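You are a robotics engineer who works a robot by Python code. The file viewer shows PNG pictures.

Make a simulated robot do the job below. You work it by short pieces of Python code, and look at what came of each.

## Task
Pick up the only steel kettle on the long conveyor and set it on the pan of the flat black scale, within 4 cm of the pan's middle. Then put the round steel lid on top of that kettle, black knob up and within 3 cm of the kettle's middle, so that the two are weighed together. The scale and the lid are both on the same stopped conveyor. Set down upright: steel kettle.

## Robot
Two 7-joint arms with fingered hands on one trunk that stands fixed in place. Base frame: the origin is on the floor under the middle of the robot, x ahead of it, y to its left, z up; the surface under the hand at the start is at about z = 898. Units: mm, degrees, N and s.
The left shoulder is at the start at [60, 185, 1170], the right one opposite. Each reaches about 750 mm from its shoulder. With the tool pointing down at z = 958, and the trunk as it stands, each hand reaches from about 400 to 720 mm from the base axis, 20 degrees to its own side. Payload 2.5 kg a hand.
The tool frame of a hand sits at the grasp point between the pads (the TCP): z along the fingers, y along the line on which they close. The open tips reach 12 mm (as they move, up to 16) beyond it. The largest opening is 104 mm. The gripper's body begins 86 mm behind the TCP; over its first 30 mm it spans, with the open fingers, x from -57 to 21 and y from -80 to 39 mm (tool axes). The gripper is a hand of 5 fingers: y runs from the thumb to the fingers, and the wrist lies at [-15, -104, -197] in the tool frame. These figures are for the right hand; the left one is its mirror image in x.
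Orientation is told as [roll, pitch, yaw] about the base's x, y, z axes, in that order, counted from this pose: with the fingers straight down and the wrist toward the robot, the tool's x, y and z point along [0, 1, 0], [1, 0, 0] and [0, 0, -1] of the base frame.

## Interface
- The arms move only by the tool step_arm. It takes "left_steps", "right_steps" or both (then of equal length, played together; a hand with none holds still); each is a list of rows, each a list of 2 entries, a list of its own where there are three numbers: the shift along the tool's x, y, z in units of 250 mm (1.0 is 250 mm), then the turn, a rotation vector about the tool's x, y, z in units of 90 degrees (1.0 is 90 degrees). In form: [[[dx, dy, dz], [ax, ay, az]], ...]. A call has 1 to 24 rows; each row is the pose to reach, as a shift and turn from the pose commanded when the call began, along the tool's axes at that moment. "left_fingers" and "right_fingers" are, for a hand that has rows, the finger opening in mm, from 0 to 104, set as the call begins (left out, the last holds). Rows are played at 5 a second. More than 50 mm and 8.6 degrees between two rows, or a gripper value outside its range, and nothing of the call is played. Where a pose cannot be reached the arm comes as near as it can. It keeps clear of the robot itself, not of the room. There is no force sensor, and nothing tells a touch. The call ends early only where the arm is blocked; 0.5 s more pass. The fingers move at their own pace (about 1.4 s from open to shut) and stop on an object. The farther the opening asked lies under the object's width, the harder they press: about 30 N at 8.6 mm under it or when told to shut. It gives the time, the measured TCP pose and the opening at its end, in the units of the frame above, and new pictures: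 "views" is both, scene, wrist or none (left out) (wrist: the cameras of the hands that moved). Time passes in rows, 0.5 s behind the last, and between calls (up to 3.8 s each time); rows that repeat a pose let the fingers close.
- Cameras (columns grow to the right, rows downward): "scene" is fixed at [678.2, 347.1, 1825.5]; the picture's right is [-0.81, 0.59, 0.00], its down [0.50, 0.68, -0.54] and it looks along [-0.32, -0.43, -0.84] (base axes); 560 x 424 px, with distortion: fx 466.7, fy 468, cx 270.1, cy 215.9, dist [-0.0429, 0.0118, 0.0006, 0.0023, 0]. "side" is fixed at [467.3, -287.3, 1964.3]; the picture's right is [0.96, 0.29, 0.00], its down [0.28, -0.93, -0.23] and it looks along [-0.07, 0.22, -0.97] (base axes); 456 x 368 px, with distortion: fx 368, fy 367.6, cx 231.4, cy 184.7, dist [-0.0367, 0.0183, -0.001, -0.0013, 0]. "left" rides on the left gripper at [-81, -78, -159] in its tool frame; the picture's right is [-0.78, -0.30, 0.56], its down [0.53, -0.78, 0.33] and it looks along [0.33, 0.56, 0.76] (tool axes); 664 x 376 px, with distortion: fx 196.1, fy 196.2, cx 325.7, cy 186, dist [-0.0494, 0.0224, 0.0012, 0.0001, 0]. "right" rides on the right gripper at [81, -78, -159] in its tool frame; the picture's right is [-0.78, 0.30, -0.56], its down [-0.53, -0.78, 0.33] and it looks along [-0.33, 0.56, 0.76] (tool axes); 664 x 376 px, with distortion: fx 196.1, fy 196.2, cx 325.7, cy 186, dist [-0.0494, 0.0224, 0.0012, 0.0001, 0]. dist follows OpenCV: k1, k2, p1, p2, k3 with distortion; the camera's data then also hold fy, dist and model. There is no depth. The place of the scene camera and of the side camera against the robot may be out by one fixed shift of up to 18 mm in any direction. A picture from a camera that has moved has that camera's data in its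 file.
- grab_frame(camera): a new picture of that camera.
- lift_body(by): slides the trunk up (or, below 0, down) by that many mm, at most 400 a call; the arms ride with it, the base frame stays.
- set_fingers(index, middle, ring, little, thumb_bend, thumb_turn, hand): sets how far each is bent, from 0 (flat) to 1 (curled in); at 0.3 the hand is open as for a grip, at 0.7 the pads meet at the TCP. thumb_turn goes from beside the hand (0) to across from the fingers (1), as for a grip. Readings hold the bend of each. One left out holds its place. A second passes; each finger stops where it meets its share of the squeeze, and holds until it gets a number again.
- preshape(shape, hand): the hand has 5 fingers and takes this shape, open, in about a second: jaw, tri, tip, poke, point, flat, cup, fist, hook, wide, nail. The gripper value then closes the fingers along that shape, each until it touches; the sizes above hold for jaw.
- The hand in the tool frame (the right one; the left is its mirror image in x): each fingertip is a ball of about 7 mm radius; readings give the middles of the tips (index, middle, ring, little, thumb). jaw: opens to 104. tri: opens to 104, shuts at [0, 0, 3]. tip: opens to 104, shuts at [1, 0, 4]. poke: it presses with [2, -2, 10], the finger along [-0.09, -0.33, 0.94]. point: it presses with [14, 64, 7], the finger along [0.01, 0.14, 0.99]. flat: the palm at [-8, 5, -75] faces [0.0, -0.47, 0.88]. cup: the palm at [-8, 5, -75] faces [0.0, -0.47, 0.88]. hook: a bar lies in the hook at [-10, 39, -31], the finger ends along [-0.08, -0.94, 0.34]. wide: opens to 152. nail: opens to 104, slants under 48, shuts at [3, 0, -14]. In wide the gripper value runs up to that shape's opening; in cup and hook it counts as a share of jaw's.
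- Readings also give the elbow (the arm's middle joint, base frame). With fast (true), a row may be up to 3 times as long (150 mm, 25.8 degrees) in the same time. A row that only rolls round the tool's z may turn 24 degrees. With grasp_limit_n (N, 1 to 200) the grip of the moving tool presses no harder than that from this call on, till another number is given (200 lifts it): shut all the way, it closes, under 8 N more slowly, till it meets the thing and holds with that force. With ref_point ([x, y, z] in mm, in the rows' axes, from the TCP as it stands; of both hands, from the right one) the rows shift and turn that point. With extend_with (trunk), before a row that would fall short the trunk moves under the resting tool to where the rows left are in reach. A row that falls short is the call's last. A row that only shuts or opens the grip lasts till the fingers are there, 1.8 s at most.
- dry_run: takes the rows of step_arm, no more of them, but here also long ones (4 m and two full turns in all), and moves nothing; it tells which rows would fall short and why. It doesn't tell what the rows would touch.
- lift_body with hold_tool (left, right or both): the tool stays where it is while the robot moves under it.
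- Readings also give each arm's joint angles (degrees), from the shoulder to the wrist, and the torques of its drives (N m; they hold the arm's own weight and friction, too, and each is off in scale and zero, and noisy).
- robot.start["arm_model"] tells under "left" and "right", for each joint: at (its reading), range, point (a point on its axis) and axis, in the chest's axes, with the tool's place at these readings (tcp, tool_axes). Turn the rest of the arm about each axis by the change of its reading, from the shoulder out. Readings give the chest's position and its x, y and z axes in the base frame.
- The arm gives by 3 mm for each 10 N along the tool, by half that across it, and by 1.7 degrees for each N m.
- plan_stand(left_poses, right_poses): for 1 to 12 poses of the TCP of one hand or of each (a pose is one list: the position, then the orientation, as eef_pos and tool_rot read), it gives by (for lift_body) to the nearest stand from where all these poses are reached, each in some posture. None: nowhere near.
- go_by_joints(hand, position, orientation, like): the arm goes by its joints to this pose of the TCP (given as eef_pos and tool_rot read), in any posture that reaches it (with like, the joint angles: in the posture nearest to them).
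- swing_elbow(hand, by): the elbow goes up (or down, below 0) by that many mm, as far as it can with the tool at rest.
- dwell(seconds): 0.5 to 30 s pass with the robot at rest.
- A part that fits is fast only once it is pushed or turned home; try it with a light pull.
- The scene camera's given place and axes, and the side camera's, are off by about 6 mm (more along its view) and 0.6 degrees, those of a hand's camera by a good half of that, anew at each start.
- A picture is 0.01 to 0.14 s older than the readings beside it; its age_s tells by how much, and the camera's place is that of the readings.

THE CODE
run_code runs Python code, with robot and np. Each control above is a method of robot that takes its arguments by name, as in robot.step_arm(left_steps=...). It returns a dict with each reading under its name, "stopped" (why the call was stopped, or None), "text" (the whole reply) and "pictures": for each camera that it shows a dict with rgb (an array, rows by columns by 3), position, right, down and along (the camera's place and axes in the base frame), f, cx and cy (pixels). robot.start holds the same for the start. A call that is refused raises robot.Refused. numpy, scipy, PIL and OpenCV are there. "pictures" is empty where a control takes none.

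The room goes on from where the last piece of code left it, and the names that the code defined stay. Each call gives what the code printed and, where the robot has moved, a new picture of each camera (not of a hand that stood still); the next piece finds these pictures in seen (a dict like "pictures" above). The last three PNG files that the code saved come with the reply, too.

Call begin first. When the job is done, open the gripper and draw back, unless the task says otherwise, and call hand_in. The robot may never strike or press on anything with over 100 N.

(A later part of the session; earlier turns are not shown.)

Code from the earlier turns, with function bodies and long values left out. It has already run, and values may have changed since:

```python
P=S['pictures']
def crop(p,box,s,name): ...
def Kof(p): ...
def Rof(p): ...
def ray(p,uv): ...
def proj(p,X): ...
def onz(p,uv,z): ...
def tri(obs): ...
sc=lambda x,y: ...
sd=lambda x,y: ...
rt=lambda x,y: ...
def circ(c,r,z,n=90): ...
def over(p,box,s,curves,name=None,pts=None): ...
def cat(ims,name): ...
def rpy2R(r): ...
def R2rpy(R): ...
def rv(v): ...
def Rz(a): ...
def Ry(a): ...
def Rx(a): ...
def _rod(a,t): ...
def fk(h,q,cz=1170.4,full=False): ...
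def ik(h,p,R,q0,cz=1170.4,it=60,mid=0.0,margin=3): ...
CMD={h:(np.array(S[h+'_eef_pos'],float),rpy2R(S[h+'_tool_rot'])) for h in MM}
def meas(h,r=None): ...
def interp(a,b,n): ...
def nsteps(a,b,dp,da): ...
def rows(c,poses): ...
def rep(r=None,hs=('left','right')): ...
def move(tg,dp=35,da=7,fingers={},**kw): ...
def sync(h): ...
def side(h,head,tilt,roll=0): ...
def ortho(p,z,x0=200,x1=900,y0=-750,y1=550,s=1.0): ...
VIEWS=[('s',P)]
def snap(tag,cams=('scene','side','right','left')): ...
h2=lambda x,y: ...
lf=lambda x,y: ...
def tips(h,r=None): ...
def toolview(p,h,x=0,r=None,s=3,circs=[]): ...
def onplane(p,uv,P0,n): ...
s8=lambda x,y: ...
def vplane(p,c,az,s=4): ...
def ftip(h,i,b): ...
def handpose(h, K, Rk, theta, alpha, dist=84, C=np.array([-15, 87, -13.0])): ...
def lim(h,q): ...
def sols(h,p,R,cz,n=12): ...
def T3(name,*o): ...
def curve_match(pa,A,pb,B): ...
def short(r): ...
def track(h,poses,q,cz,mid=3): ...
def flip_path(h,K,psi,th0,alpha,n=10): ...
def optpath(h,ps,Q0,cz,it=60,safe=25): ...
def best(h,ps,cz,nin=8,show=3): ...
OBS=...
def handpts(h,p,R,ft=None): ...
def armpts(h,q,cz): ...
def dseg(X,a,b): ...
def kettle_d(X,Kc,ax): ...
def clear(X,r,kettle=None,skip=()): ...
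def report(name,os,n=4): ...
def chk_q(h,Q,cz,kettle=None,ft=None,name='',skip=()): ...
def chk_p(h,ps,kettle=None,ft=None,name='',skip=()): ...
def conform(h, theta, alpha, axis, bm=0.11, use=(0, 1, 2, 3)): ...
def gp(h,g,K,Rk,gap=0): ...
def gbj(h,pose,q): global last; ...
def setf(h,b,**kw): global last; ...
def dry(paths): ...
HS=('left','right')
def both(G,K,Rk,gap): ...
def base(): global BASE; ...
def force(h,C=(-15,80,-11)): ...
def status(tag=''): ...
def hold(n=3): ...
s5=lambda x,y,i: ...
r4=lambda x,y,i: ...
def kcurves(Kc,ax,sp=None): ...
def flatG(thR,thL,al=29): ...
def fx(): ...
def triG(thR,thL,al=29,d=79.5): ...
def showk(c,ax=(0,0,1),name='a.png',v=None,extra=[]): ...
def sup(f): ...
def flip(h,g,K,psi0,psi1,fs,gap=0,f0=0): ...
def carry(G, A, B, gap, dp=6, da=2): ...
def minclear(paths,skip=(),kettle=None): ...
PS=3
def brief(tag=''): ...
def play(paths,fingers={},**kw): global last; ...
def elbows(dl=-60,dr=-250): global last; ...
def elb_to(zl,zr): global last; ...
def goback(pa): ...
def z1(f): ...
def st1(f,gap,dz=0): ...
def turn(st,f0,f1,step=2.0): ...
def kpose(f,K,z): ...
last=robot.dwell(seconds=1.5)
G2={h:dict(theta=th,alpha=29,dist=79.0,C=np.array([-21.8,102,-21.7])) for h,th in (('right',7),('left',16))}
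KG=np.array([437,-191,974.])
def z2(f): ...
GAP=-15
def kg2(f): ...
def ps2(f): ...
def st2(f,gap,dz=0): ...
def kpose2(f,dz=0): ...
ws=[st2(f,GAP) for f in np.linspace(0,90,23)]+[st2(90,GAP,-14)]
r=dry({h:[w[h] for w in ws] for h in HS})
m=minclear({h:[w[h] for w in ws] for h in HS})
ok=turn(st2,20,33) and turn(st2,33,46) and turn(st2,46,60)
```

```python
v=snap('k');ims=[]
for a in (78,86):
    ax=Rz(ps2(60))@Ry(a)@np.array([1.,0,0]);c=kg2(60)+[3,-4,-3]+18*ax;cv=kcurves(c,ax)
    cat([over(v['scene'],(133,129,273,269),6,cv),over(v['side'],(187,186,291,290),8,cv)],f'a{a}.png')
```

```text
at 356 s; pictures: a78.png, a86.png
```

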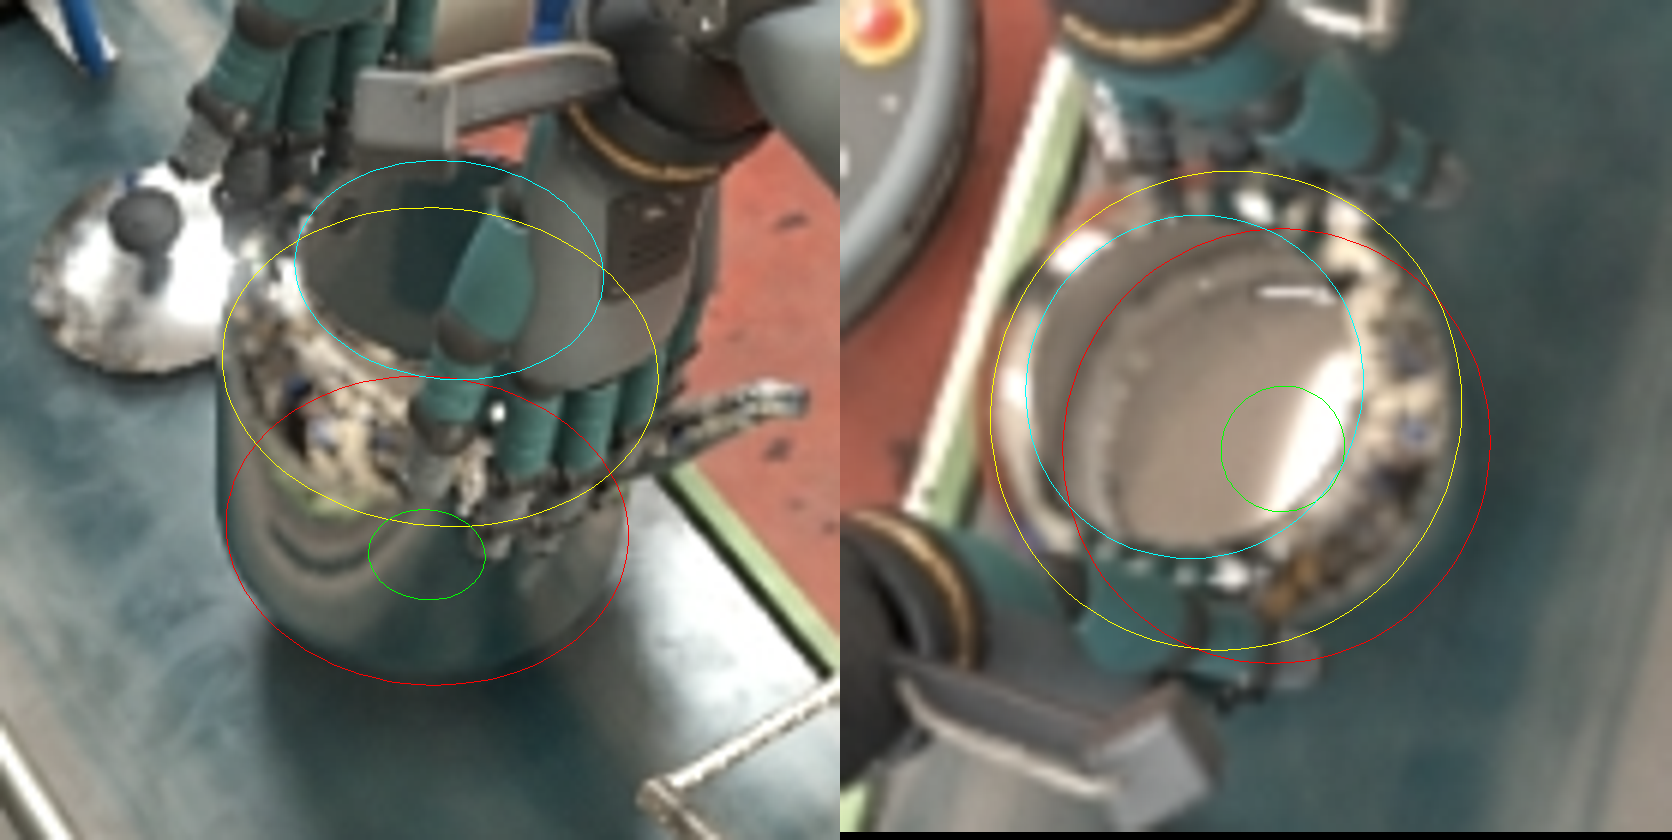

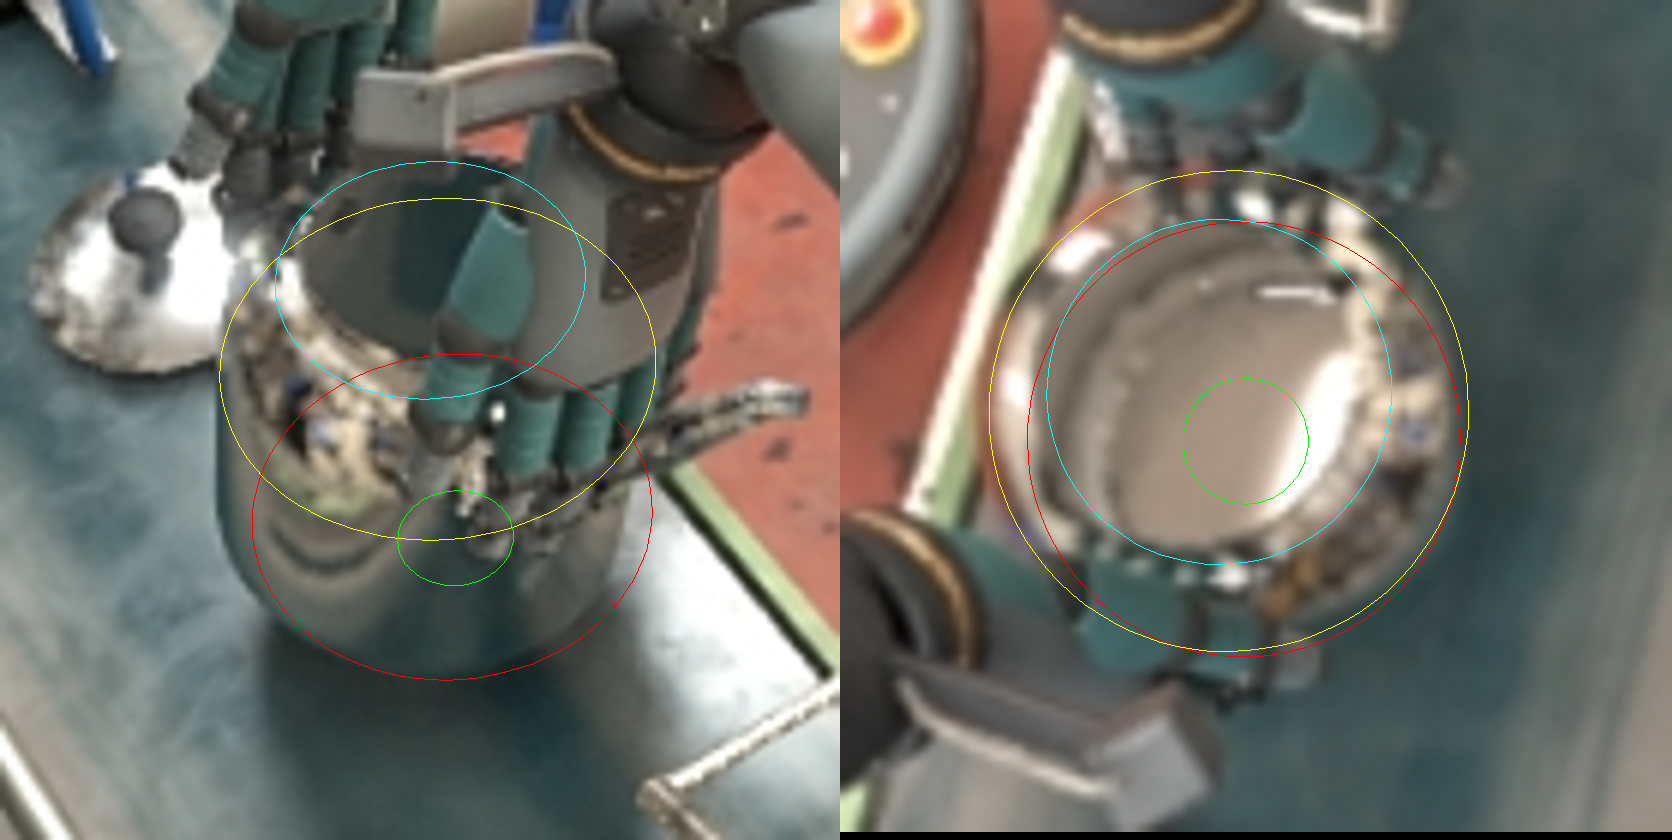

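```python
A=(kg2(60),Rz(ps2(60))@Ry(60));RB=Rz(4)@Ry(70);KB=np.array([462,-196,1008.])
ok=play(carry(G2,A,(KB,RB),GAP,dp=3,da=1.5));brief('70');base()
va=showk(KB+[2,-4,-22],(0,0,-1),'b.png')
for z in [1002,997,993,990]:
    ok=ok and move(both(G2,(KB[0],KB[1],z),RB,GAP),dp=1.5);status(str(z))
    if force('left')[2]+force('right')[2]<-5:break
ZB=z
v=showk((KB[0]+2,KB[1]-4,975),(0,0,-1))
```

```text
70 l e=[ 2.3  9.4 -2.9] q=[ 79.  -4. -73.  66.  76. -80. 160.] m=12 r e=[ 1.7 -9.2 -1.3] q=[ 44.  51. -23.  98.  79. -99. 112.] m=16 358.3 1278.6
scene (np.int64(132), np.int64(133), np.int64(272), np.int64(273)) 6
side (np.int64(188), np.int64(188), np.int64(292), np.int64(292)) 8
1002 | l e=[ 2.4  8.8 -4.3] a=[ 2.9  0.2 -0.5] F=[ 1.7 -0.  -0.1] fd=[ 0.   0.  -0.1  0. ] | r e=[ 1.9 -9.  -1.8] a=[-2.7  0.2 -0.1] F=[-0.2  0.7  0.4] fd=[0.  0.8 0.3 0. ]
997 | l e=[ 2.5  8.6 -4.9] a=[ 2.9  0.2 -0.5] F=[ 2.4 -0.1 -0.6] fd=[ 0.  -0.7  0.6  0. ] | r e=[ 1.3 -8.7 -1.9] a=[-2.5  0.2 -0.3] F=[-1.1  0.3  0.1] fd=[0.  0.8 0.3 0. ]
993 | l e=[ 2.5  8.1 -0.6] a=[ 3.   0.  -0.5] F=[ 2.1 -0.1 -4.9] fd=[ 0.  -0.8 -0.7  0. ] | r e=[  1.2 -10.3  -1.6] a=[-2.6 -0.  -0.3] F=[ 0.1  0.9 -1.6] fd=[0.  0.6 0.3 0. ]
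scene (np.int64(133), np.int64(136), np.int64(273), np.int64(276)) 6
side (np.int64(188), np.int64(189), np.int64(292), np.int64(293)) 8
at 362 s; pictures: scene, right, left, side, b.png, a.png
```

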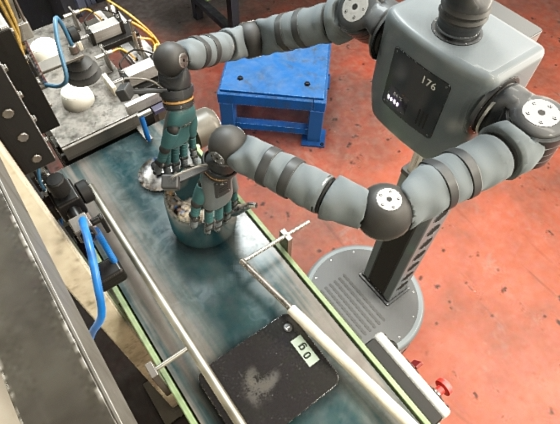

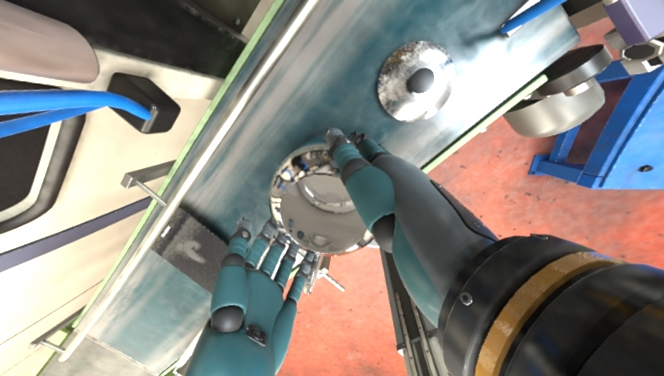

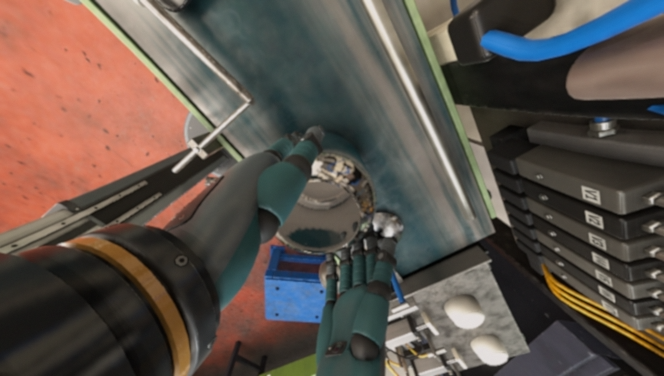

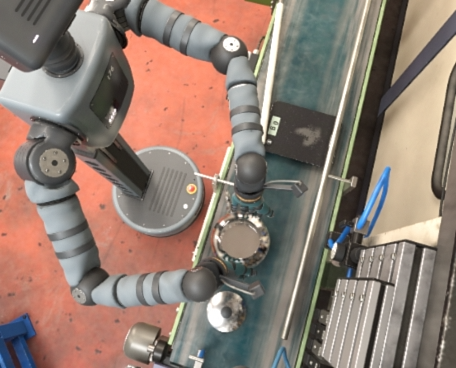

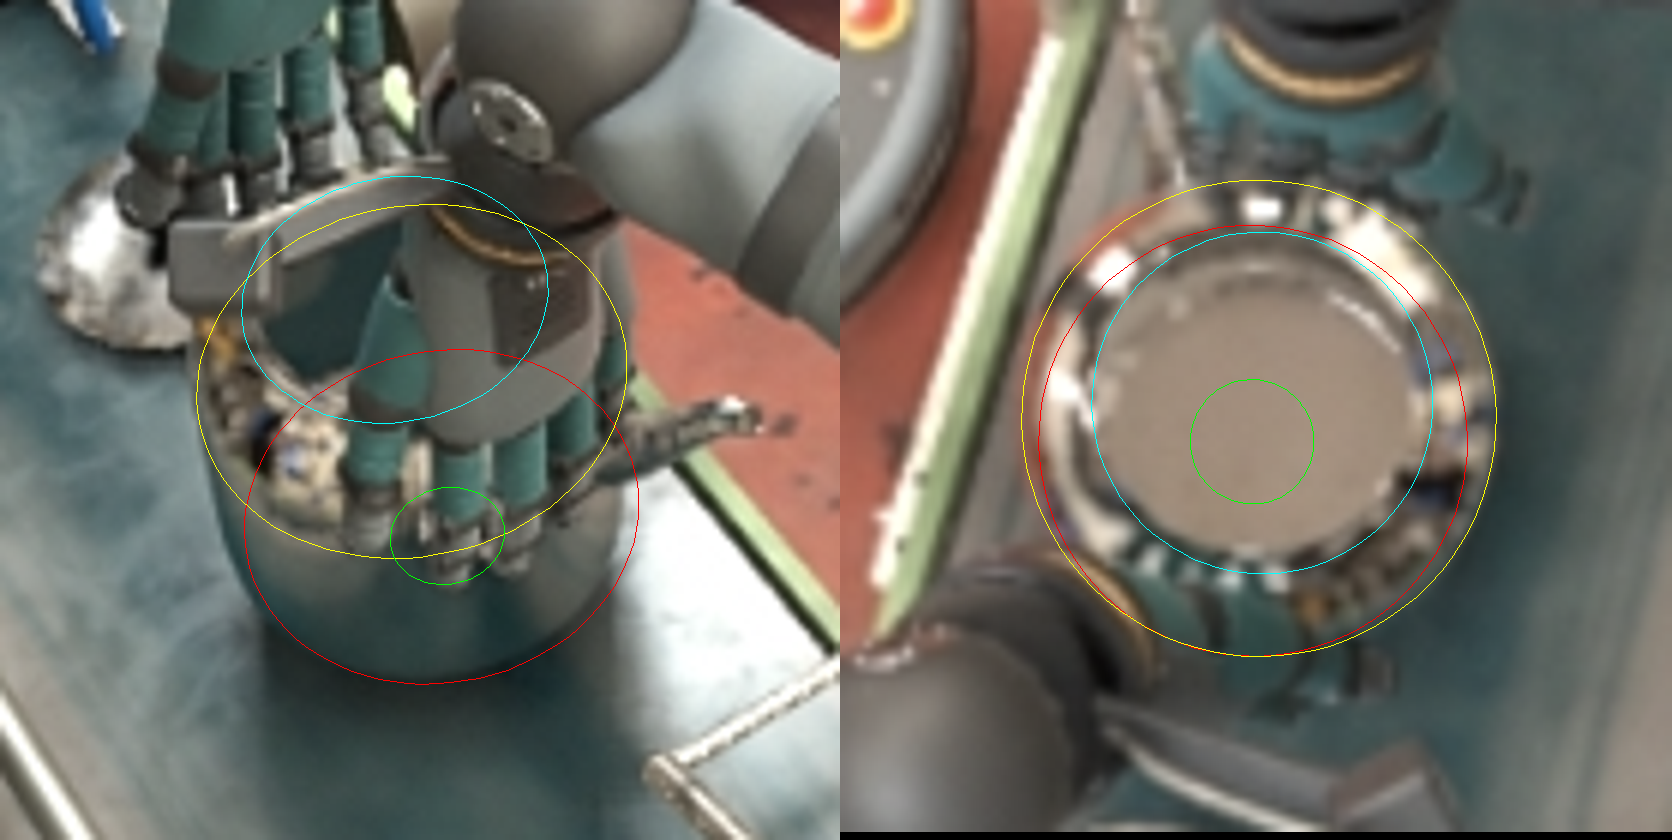

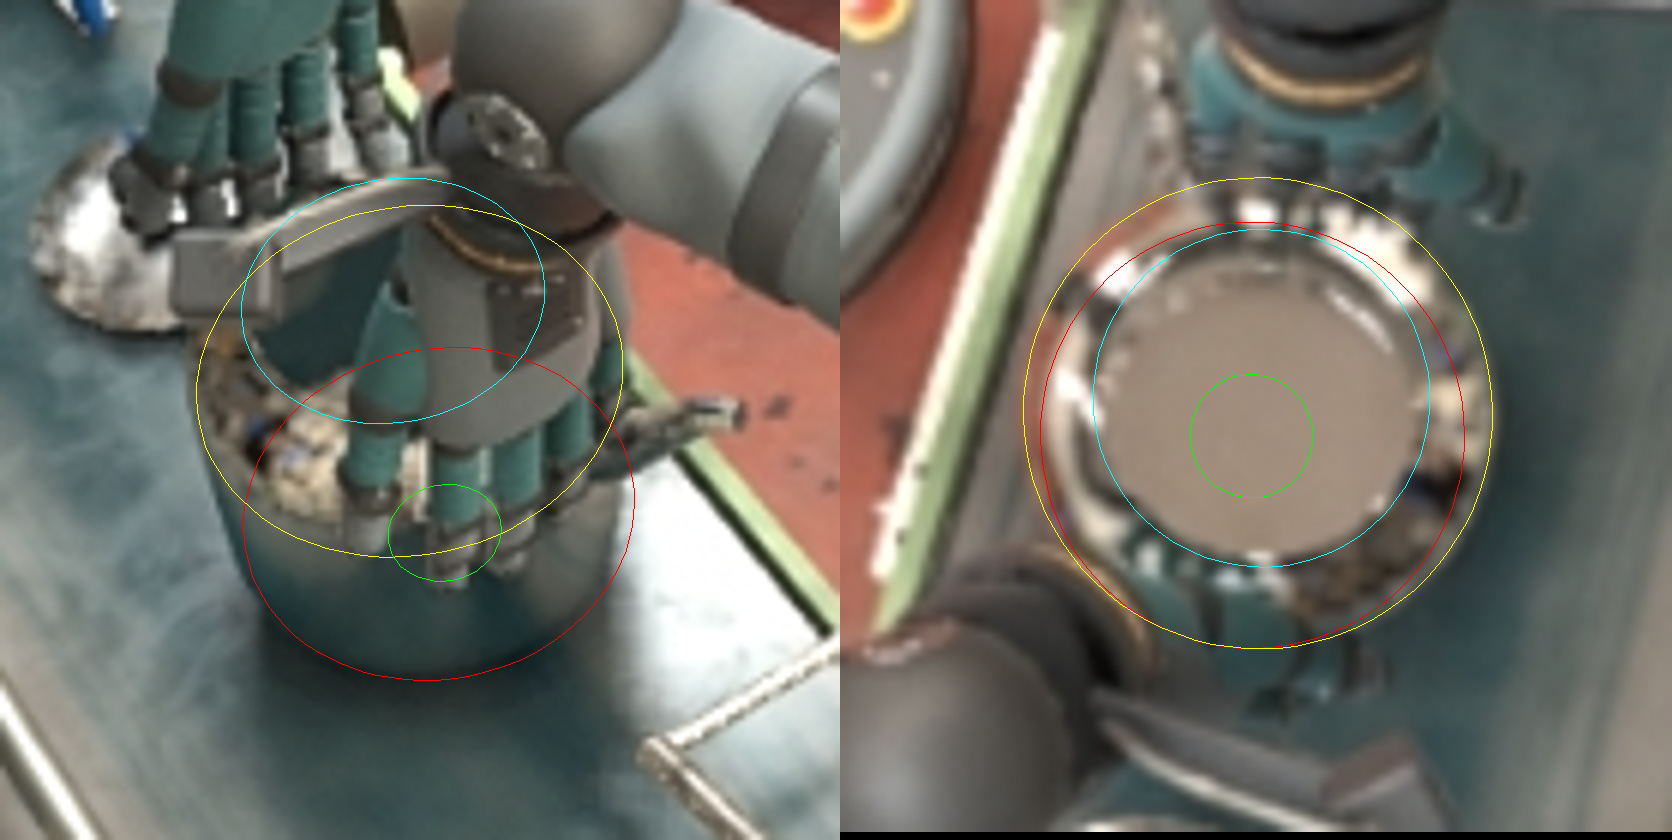

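```python
for ps_ in (40,50):
    pa=carry(G2,(np.array([462,-196,1003.]),RB),(np.array([470,-196,1003.]),Rz(ps_)@Ry(70)),GAP,dp=5,da=3)
    r=dry(pa);minclear(pa)
sets=[('s',P['scene']),('d',P['side']),('l',VIEWS[[t for t,_ in VIEWS].index('v9')][1]['left'])]
allv=[(t,d) for t,d in VIEWS if 'left' in d]
pv=[d for t,d in allv if t=='k'][0]['left']
cat([ortho(p,920,420,700,50,290,2.5) for p in (P['side'],v['scene'],pv)],'a.png')
```

```text
left hand would fall short: row 9, 10, 11, 12 (row 9: the arm would meet the robot's body; short by 2.0 mm and 5.0 degrees; another posture of the arm reaches the last pose; with extend_with the robot looks for a place from which the rows are in reach)
left fingertips at the last pose, as now bent (base frame): [[455.0, -126.0, 1011.0], [439.0, -141.0, 998.0], [422.0, -155.0, 1007.0], [402.0, -170.0, 1030.0], [474.0, -110.0, 1059.0]]
right fingertips at the last pose, as now bent (base frame): [[535.0, -225.0, 1017.0], [520.0, -238.0, 1001.0], [502.0, -252.0, 1006.0], [481.0, -271.0, 1025.0], [548.0, -214.0, 1067.0]]
left [('rod', 86), ('nearrail', 86), ('belt', 92), ('nozzle', 94)]
right [('reg', 51), ('hoseB', 63), ('hoseC', 63), ('extr', 82)]
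left hand would fall short: row 9, 10, 11, 12, 13, 14, 15, 16 (row 9: the arm would meet the robot's body; short by 1.0 mm and 4.0 degrees; another posture of the arm reaches the last pose; with extend_with the robot looks for a place from which the rows are in reach)
left fingertips at the last pose, as now bent (base frame): [[443.0, -130.0, 1011.0], [429.0, -147.0, 998.0], [416.0, -164.0, 1007.0], [399.0, -182.0, 1030.0], [459.0, -111.0, 1059.0]]
right fingertips at the last pose, as now bent (base frame): [[539.0, -213.0, 1017.0], [527.0, -228.0, 1001.0], [511.0, -246.0, 1006.0], [494.0, -268.0, 1025.0], [550.0, -200.0, 1067.0]]
left [('rod', 86), ('nearrail', 86), ('belt', 92), ('nozzle', 94)]
right [('reg', 36), ('hoseB', 52), ('hoseC', 52), ('extr', 76)]
at 362 s; pictures: scene, side, a.png
```

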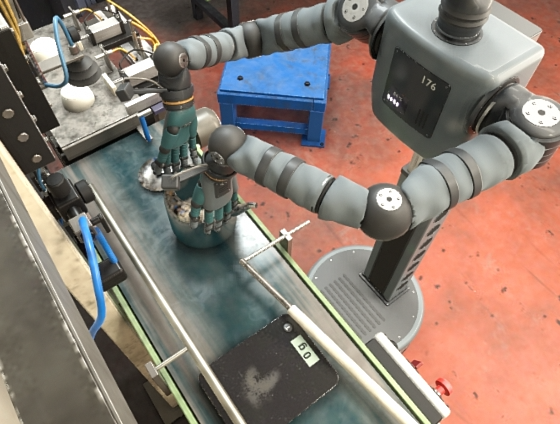

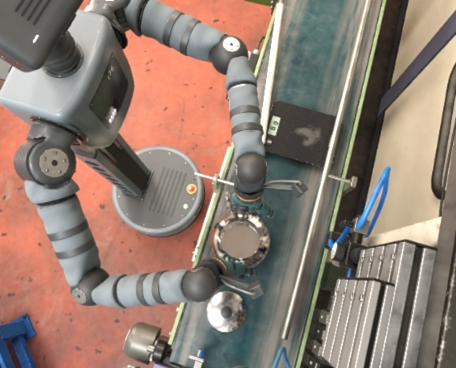

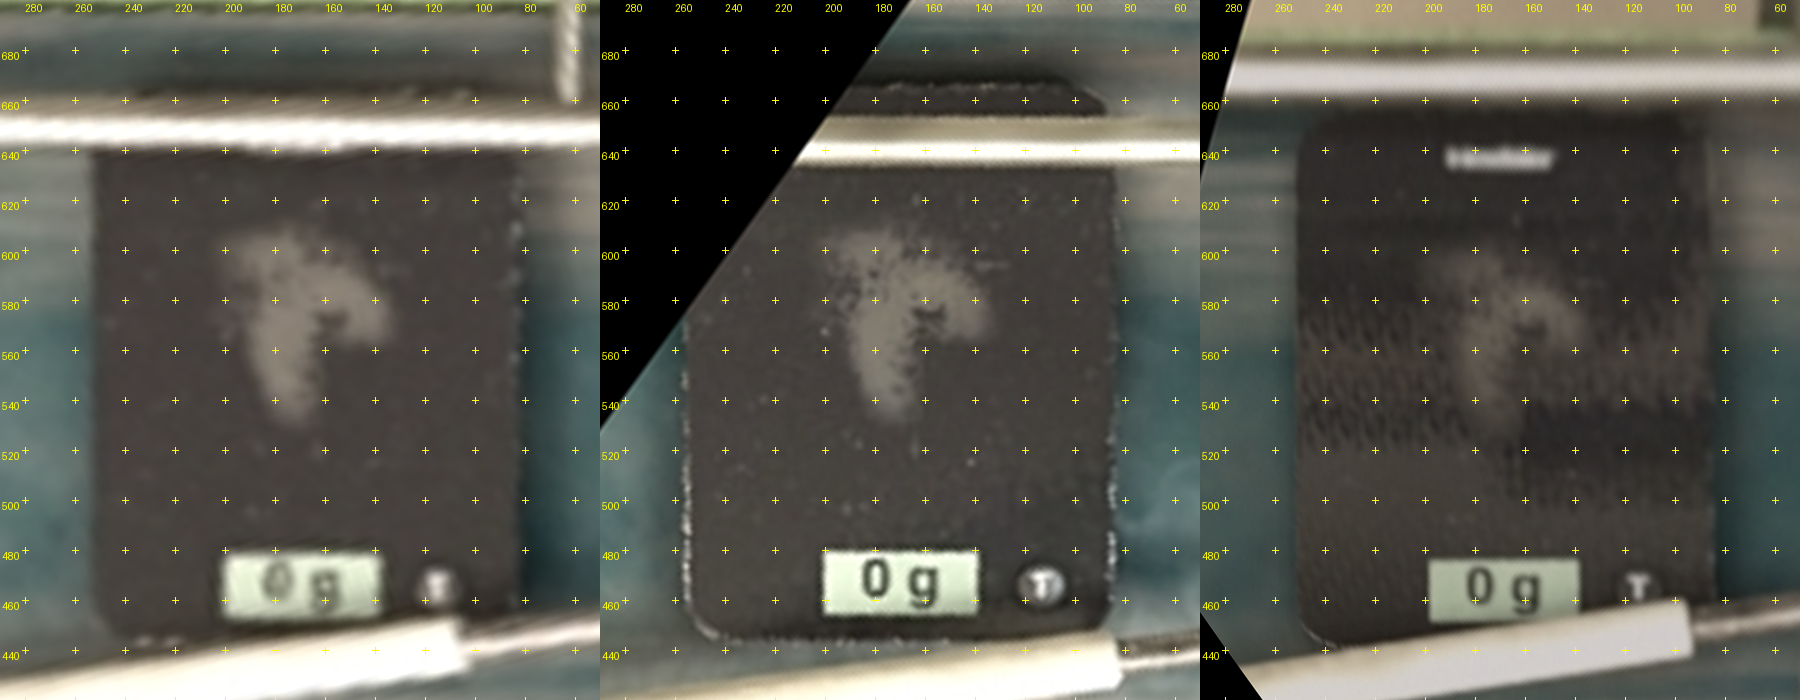

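```python
KB2=np.array([474,-190,1003.]);RB2=Rz(27)@Ry(70)
pa=carry(G2,(np.array([462,-196,1003.]),RB),(KB2,RB2),GAP,dp=4,da=2)
r=dry({h:pa[h]+[both(G2,KB2+[0,0,-10],RB2,GAP)[h],both(G2,KB2+[0,0,-10],RB2,14)[h]] for h in HS});m=minclear(pa)
if 'every row is in reach' in r['text'] and m>15:
    ok=move(both(G2,(462,-196,1003),RB,GAP),dp=2) and play(pa);brief('yaw');base()
    for z in [997,993,990]:
        ok=ok and move(both(G2,(KB2[0],KB2[1],z),RB2,GAP),dp=1.5);status(str(z))
        if force('left')[2]+force('right')[2]<-4.5:break
    ok=ok and move(both(G2,(KB2[0],KB2[1],z),RB2,1),dp=1.3) and move(both(G2,(KB2[0],KB2[1],z),RB2,14),dp=2.5);status('rel')
    v=showk((KB2[0]+2,KB2[1]-4,975),(0,0,-1))
```

```text
every row is in reach
left fingertips at the last pose, as now bent (base frame): [[462.0, -93.0, 1001.0], [443.0, -103.0, 988.0], [423.0, -113.0, 997.0], [401.0, -123.0, 1020.0], [484.0, -81.0, 1049.0]]
right fingertips at the last pose, as now bent (base frame): [[544.0, -259.0, 1007.0], [527.0, -268.0, 991.0], [505.0, -278.0, 996.0], [481.0, -292.0, 1015.0], [559.0, -251.0, 1057.0]]
left [('nearrail', 83), ('rod', 83), ('belt', 92), ('nozzle', 92)]
right [('reg', 69), ('hoseB', 75), ('hoseC', 75), ('extr', 90)]
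yaw l e=[-0.4  7.  -4.8] q=[  56.  -16.  -44.   74.   32. -100.  173.] m=-1 r e=[ 3.4 -9.1 -0.5] q=[  56.   43.  -33.   78.   81. -104.   83.] m=11 366.5 1281.5
997 | l e=[-1.   7.9 -4. ] a=[ 2.7  1.7 -0.6] F=[ 0.8 -2.6  0.5] fd=[0.  1.8 0.8 0. ] | r e=[ 3.2 -9.6 -0.8] a=[-2.8 -1.1 -0.6] F=[-0.3  2.4 -1.1] fd=[ 0.  -2.4 -4.   0. ]
993 | l e=[-1.4  7.8 -2.1] a=[ 2.8  1.6 -0.6] F=[-1.2 -1.3 -3.3] fd=[ 0.  -1.4 -2.2  0. ] | r e=[ 4.6 -7.9  0.5] a=[-2.1 -1.1 -0.4] F=[-0.8 -1.6 -1.9] fd=[0.8 1.7 3.  0. ]
rel | l e=[ 1.  -1.7 -0.4] a=[-0.1  0.2 -0.1] F=[-8.6 13.3 -3.2] fd=[ 0.   1.  -0.2  0.7] | r e=[-0.4 -0.  -0.9] a=[ 0.1  0.2 -0. ] F=[  6.2 -13.9  -1.2] fd=[-0.2 -0.4 -1.3  0. ]
scene (np.int64(129), np.int64(140), np.int64(269), np.int64(280)) 6
side (np.int64(192), np.int64(188), np.int64(296), np.int64(292)) 8
at 374 s; pictures: scene, right, left, side, a.png
```

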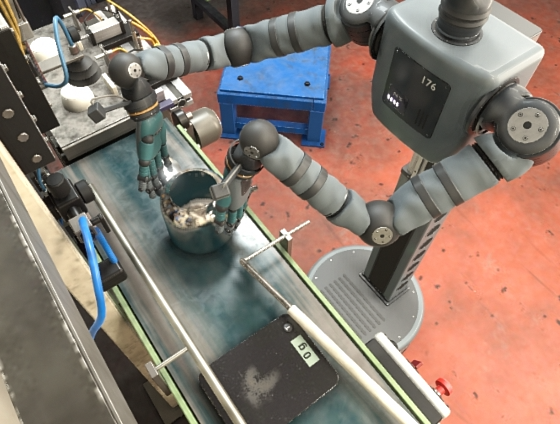

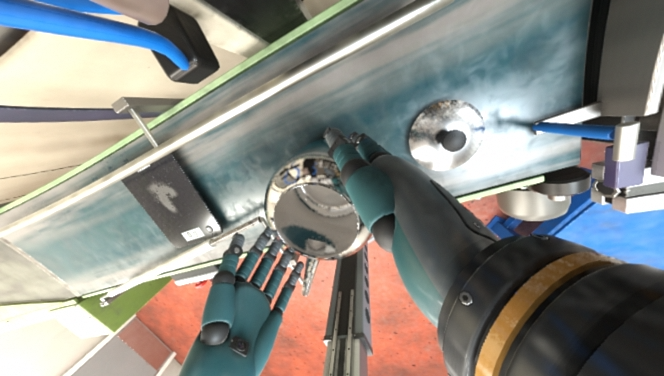

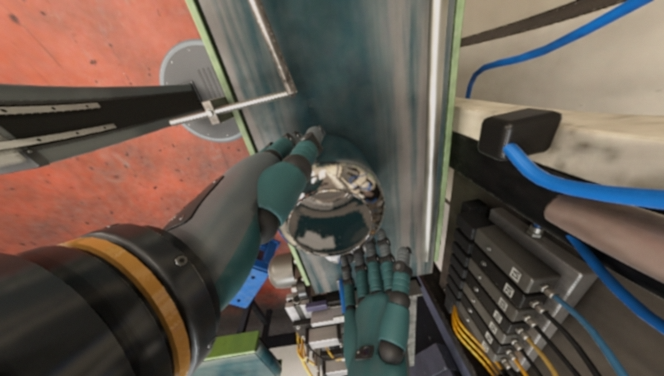

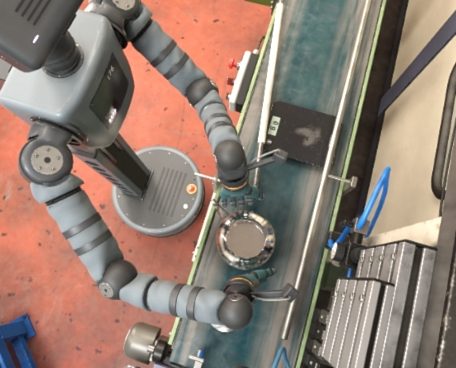

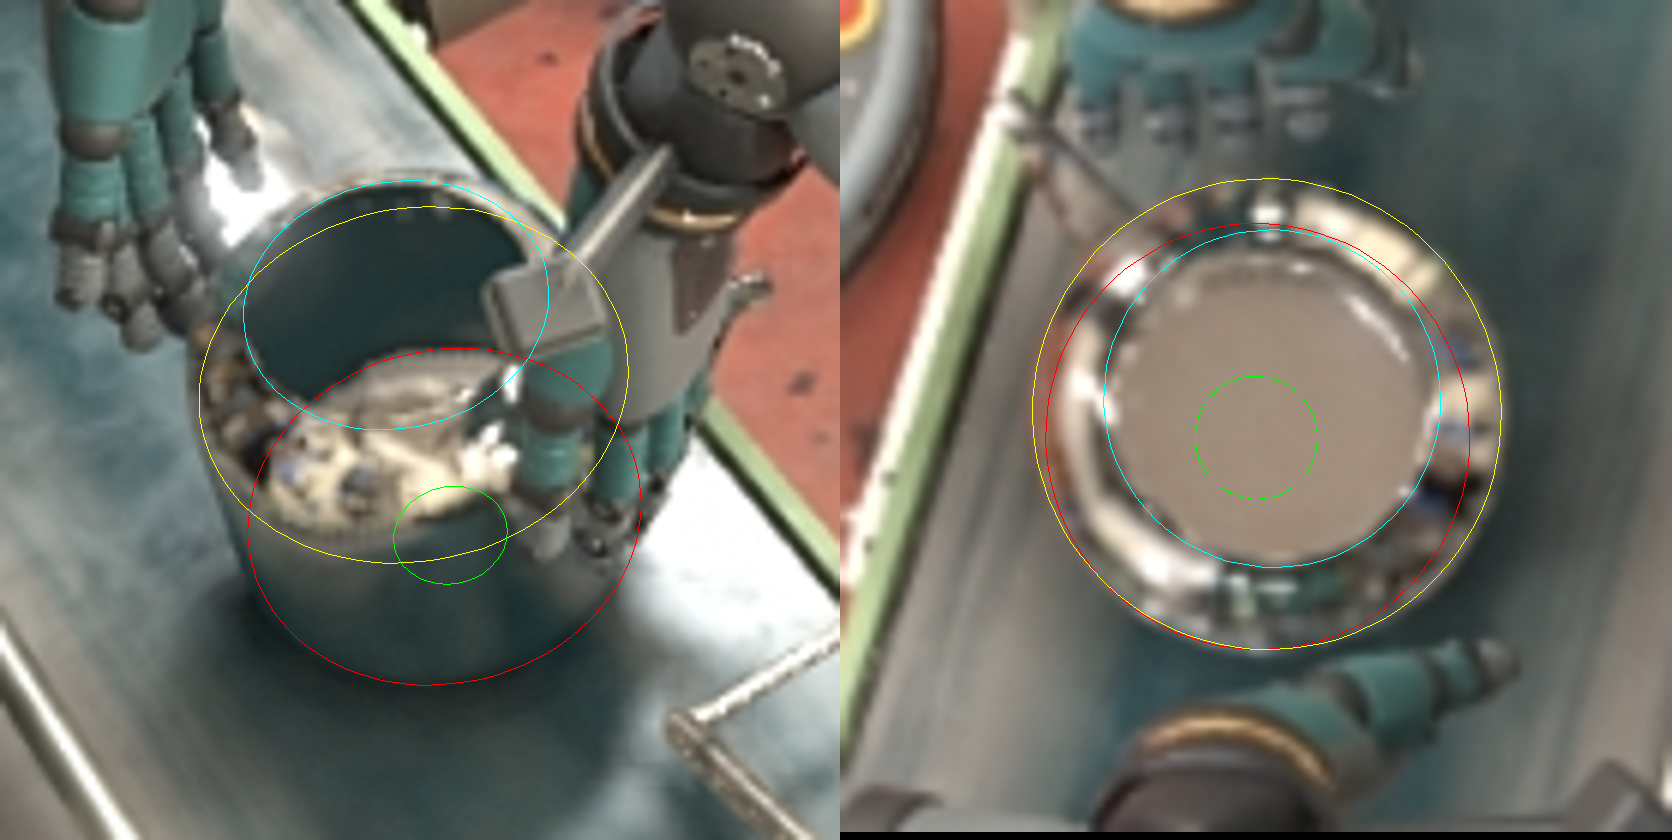

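```python
tp=onz(v['side'],(192+172/8-.5,188+108/8-.5),1038);tp2=tri([(v['side'],(192+172/8-.5,188+108/8-.5)),(v['scene'],(129+765/6-.5,140+287/6-.5))]);print(tp,tp2)
KU=np.array([475,-190.5,975.]);az=np.degrees(np.arctan2(tp2[0][1]+194.5,tp2[0][0]-476.5));print(az,np.hypot(tp2[0][1]+194.5,tp2[0][0]-476.5))
KT=(KU,np.array([0,0,1.]),KU+Rz(az)@np.array([76,0,3.]),KU+Rz(az)@np.array([133,0,63.]))
G3=flatG(30,33)
for ps0 in (-10,-18):
    print(ps0);minclear({h:[gp(h,G3[h],KU+[0,0,13],Rz(ps0),g) for g in (0,-5,12)] for h in HS},kettle=KT)
KS=np.array([550,172,921+88.])
for ps1 in (5,20,35):
    print('ps1',ps1)
    for h in HS:
        ks=[(KU+[0,0,13],Rz(-14)),(KU+[0,0,88],Rz(-10)),(np.array([520,-50,1063]),Rz(-10+(ps1+10)*.5)),(KS+[0,0,54],Rz(ps1)),(KS,Rz(ps1))]
        ps=[gp(h,G3[h],k,R,-13) for k,R in ks];o=best(h,ps,1280,10,1);chk_q(h,o[0][3],1280,None)
```

```text
[ 370.65 -127.86 1038.  ] (array([ 370.1, -128.6, 1045.6]), [array([-0.5, -0.4]), array([-0.6,  0.2])])
148.22754490791678 125.15498391993823
-10
left [('kettle', -9), ('spout', 20), ('rod', 28), ('nearrail', 37)]
right [('kettle', -10), ('belt', 56), ('lidring', 83), ('lid', 89)]
-18
left [('kettle', -9), ('rod', 24), ('nearrail', 28), ('spout', 37)]
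right [('kettle', -10), ('belt', 56), ('spout', 81), ('lidring', 90)]
ps1 5
left 1280 (np.float64(0.1), 18, 36) [ 21.   3. -54. 108.   1. -59. 126.] [ 19.   7. -31. 126.  10. -77. 115.] [  2.  25.   4. 119.  42. -61.  92.] [ 169.  186. 1032.] [  89.  302. 1037.]
left [('rod', 42), ('post', 49), ('nearrail', 53), ('sleeve', 58)]
right 1280 (np.float64(0.1), 2, 32) [-23.  17.  10. 134.  30. -50.  94.] [  8.  17. -15. 134.  19. -72. 109.] [ 28.  -1. -51.  98.  -4. -57. 131.] [ -20. -267. 1035.] [ 197. -166. 1047.]
right [('sleeve', 51), ('nearrail', 53), ('belt', 56), ('scale', 56)]
ps1 20
left 1280 (np.float64(0.1), 12, 31) [ 24.   5. -58. 108.   2. -59. 130.] [ 22.   8. -41. 126.  -2. -81. 129.] [  2.  28. -11. 126.  12. -62. 125.] [ 181.  195. 1038.] [  90.  309. 1041.]
left [('rod', 42), ('sleeve', 45), ('post', 49), ('nearrail', 53)]
right 1280 (np.float64(0.1), 2, 30) [-21.   9.  14. 134.  33. -55.  85.] [  8.  14.  -6. 130.  33. -73.  94.] [ 26.   1. -38.  95.  24. -53.  98.] [ -16. -232. 1025.] [ 194. -175. 1045.]
right [('belt', 56), ('scale', 56), ('nearrail', 66), ('farrail', 68)]
ps1 35
left 1280 (np.float64(0.1), 13, 23) [ 26.   7. -60. 108.   2. -59. 133.] [ 25.   6. -48. 124. -11. -87. 140.] [ 10.  24. -27. 126. -12. -76. 147.] [ 190.  201. 1043.] [ 120.  288. 1036.]
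left [('sleeve', 37), ('rod', 42), ('post', 49), ('nearrail', 53)]
right 1280 (np.float64(0.1), 2, 35) [ -19.    1.   18.  134. -146.   60. -104.] [  11.    9.    2.  125. -136.   79. -101.] [  31.    0.  -28.   84. -131.   58. -112.] [  -7. -195. 1018.] [ 217. -176. 1060.]
right [('farrail', 56), ('belt', 56), ('scale', 56), ('nearrail', 81)]
at 374 s; pictures: none, as the robot has not moved
```

```python
G3=flatG(35,35);PS3=-12;KG3=KU+[0,0,12]
def blend(h,t):
    ps_=27+(PS3-27)*min(1,t*1.8);th=(G2[h]['theta']+70)+(G3[h]['theta']-G2[h]['theta']-70)*np.clip((t-.2)/.8,0,1)
    return handpose(h,KG3+[0,0,5*(1-t)],Rz(ps_),th,29,79.5+14+3*np.sin(np.pi*t),G2[h]['C']*(1-t)+G3[h]['C']*t)
pc={h:[blend(h,t) for t in np.linspace(0,1,25)] for h in HS}
print([np.linalg.norm(pc[h][0][0]-CMD[h][0]) for h in HS])
if minclear(pc,kettle=KT)>3:
    ok=play({h:pc[h][:9] for h in HS});brief()
    for a,b,zl,zr in [(9,14,1160,1150),(14,19,1120,1110),(19,25,1085,1080)]:
        if ok:elb_to(zl,zr);ok=play({h:pc[h][a:b] for h in HS});brief()
    if ok:elb_to(1040,1035)
    rep();v=showk(KU+[1.5,-4,0],(0,0,-1))
```

```text
[np.float64(1.2651111564468336), np.float64(1.8437716132519506)]
left [('spout', 5), ('kettle', 9), ('rod', 26), ('nearrail', 33)]
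right [('kettle', 9), ('hoseB', 47), ('hoseC', 47), ('belt', 59)]
 l e=[0.5 1.3 0.7] q=[ 57.  -2. -53.  84.  46. -90. 155.] m=17 r e=[1.3 0.2 0.3] q=[ 33.  57. -20.  99.  82. -84. 104.] m=30 376.6 1282.4
elb l e=[0.7 1.5 0.7] q=[ 57.  -2. -53.  84.  46. -90. 155.] m=17 r e=[1.  0.4 0. ] q=[ 31.  55. -17.  99.  80. -86. 104.] m=28 377.4 1284.4
 l e=[-1.2  0.3 -0.1] q=[ 54.   6. -58.  93.  45. -81. 141.] m=29 r e=[ 1.2 -0.5  1.5] q=[  4.  62.  -3. 123.  66. -68. 126.] m=21 379.4 1283.1
elb l e=[-1.   0.6  0.2] q=[ 51.   3. -53.  93.  42. -84. 138.] m=26 r e=[ 1.  -0.4  1.4] q=[  4.  50.   4. 123.  61. -79. 120.] m=21 380.9 1283.1
 l e=[-0.  -0.3 -0.9] q=[ 42.   9. -58. 105.  28. -75. 139.] m=32 r e=[-1.7  0.3 -0.3] q=[-12.  45.  11. 131.  50. -67. 116.] m=13 382.5 1283.1
elb l e=[ 0.5  0.4 -1.3] q=[ 43.   9. -58. 105.  28. -75. 139.] m=32 r e=[-0.1 -0.2 -0.6] q=[-10.  39.  13. 131.  49. -72. 111.] m=13 383.1 1282.2
 l e=[-0.5 -0.7  0.3] q=[ 32.  14. -63. 112.   5. -61. 141.] m=31 r e=[-0.9 -0.5  0.8] q=[-23.  30.  15. 133.  41. -52. 100.] m=11 384.9 1282.5
elb l e=[-0.3  1.6 -0.1] q=[ 25.  10. -56. 111.   4. -61. 132.] m=33 r e=[-0.9 -0.   1. ] q=[-20.  21.  18. 133.  43. -59.  91.] m=11 386.5 1282.1
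left pos [ 424.7 -152.6 1039.5] rot [-71.3, 30.4, 22.1] gap 0.2 err [-0.3  1.6 -0.1] [-0.1  0.3  0. ] q [24.6, 9.6, -56.2, 111.4, 4.3, -61.4, 131.7] elb [181.3, 216.4, 1043.7]
right pos [ 413.7 -203.3 1040.6] rot [71.2, 30.3, -46.0] gap 96.0 err [-0.9 -0.   1. ] [0.1 0.2 0.1] q [-20.4, 21.0, 18.2, 133.1, 42.8, -58.9, 90.6] elb [-7.6, -287.5, 1041.8]
t 386.5 stopped None chest [3.5, -0.3, 1282.1]
scene (np.int64(129), np.int64(140), np.int64(269), np.int64(280)) 6
side (np.int64(193), np.int64(188), np.int64(297), np.int64(292)) 8
at 387 s; pictures: scene, right, left, side, a.png
```

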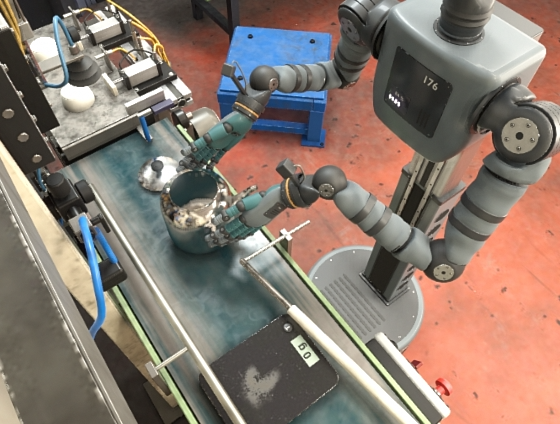

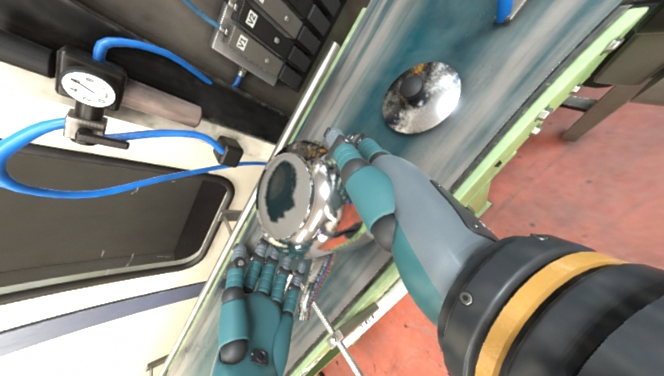

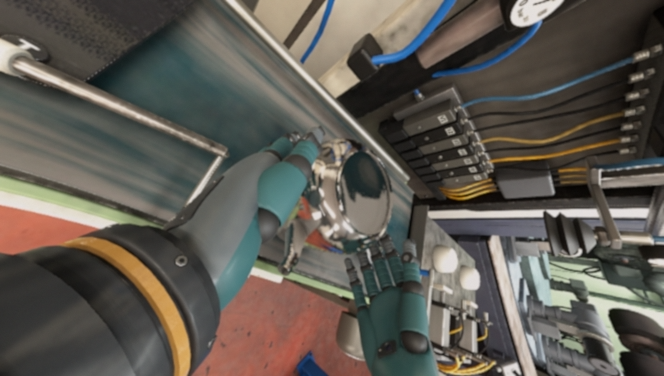

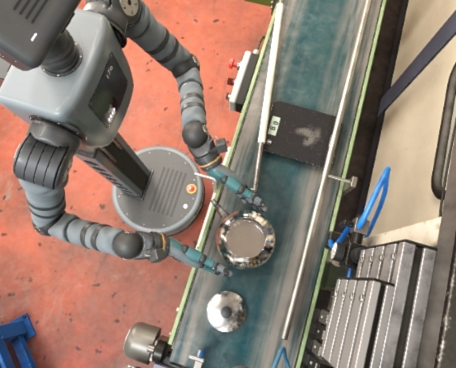

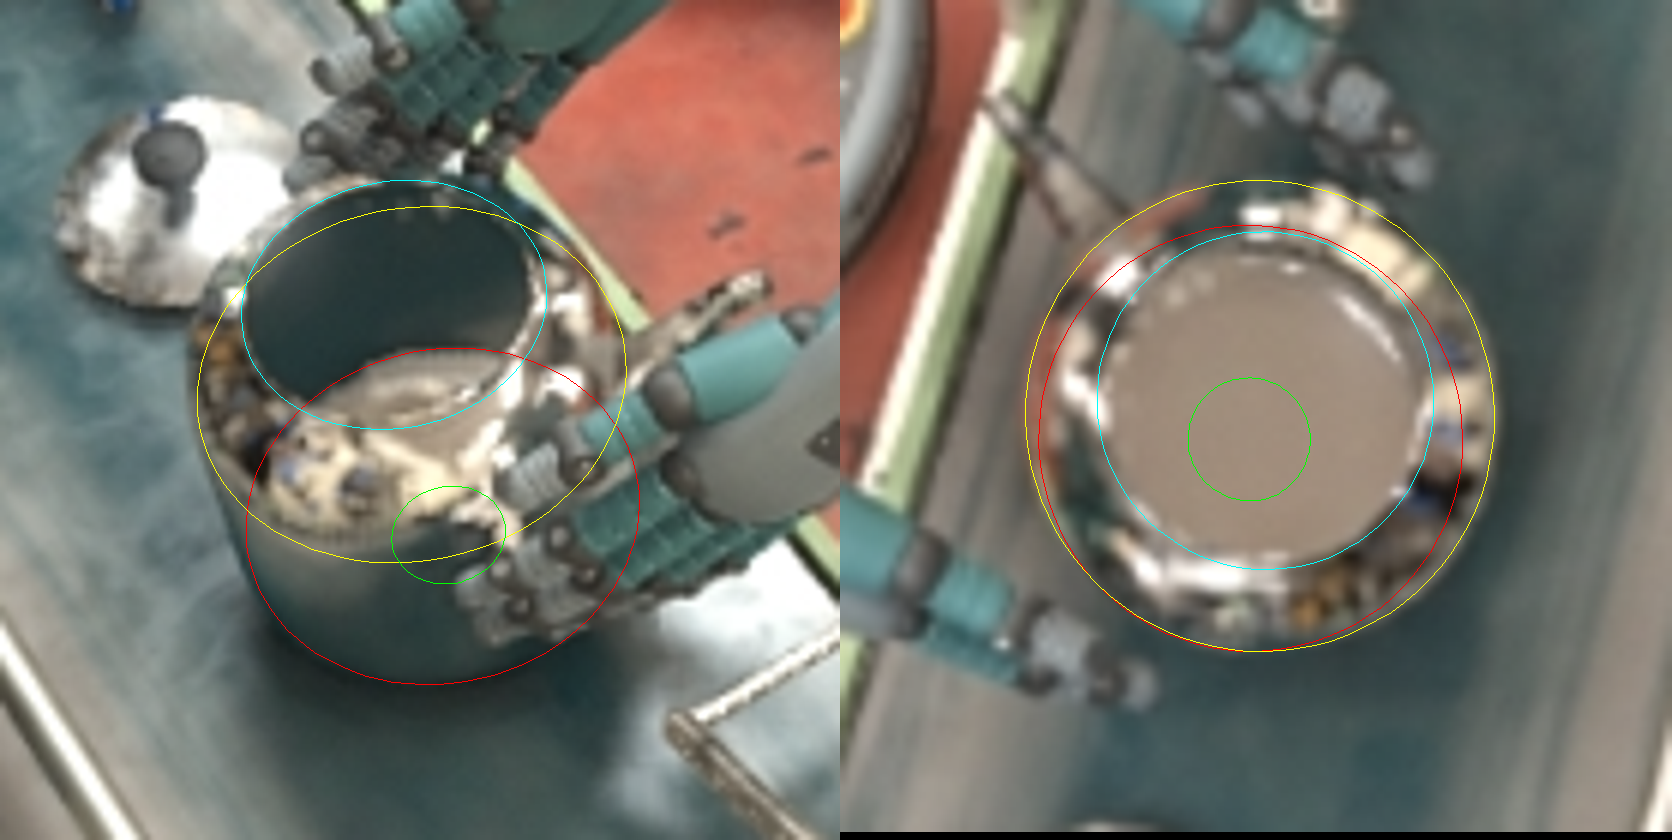

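```python
KG3=KU+[0,0,9];GAP=-14;H0=KG3[2]-898
WP=[(KG3,Rz(PS3)),(KG3+[0,0,18],Rz(PS3)),(np.array([530,-165,KG3[2]+25]),Rz(0)),(np.array([535,-150,972+H0]),Rz(3)),(np.array([544,0,972+H0]),Rz(12)),(np.array([548,172,972+H0]),Rz(20)),(np.array([548,172,921+H0-3]),Rz(20))]
segs=[carry(G3,WP[i],WP[i+1],GAP,dp=30,da=6) for i in range(len(WP)-1)]
full={h:[gp(h,G3[h],*WP[0],GAP)]+sum([s[h] for s in segs],[])+[gp(h,G3[h],*WP[-1],20)] for h in HS};print(len(full['left']))
r=dry(full);minclear(full)
def kettle_clear(ks):
    out={}
    for k,R in ks:
        c=k-[0,0,9]
        for n,(a,b,rr) in OBS.items():
            X=np.linspace(a,b,120);out[n]=min(out.get(n,999),(kettle_d(X,c,np.array([0,0,1.]))-rr).min())
    print([(k,round(v)) for k,v in sorted(out.items(),key=lambda t:t[1])[:5]])
OBS['farrail']=((644,-410,962),(644,700,962),8)
kettle_clear(sum([interp(WP[i],WP[i+1],8) for i in range(len(WP)-1)],[]))
```

```text
22
every row is in reach
left fingertips at the last pose, as now bent (base frame): [[522.0, 268.0, 1024.0], [519.0, 268.0, 999.0], [500.0, 260.0, 987.0], [469.0, 250.0, 983.0], [503.0, 261.0, 1074.0]]
right fingertips at the last pose, as now bent (base frame): [[590.0, 82.0, 1025.0], [587.0, 81.0, 1000.0], [567.0, 74.0, 988.0], [536.0, 61.0, 984.0], [571.0, 74.0, 1074.0]]
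left [('sleeve', 37), ('rod', 44), ('post', 49), ('nearrail', 52)]
right [('scale', 55), ('belt', 56), ('farrail', 57), ('sleeve', 69)]
[('farrail', 11), ('nearrail', 20), ('rod', 20), ('reg', 25), ('sleeve', 28)]
at 387 s; pictures: scene, side
```

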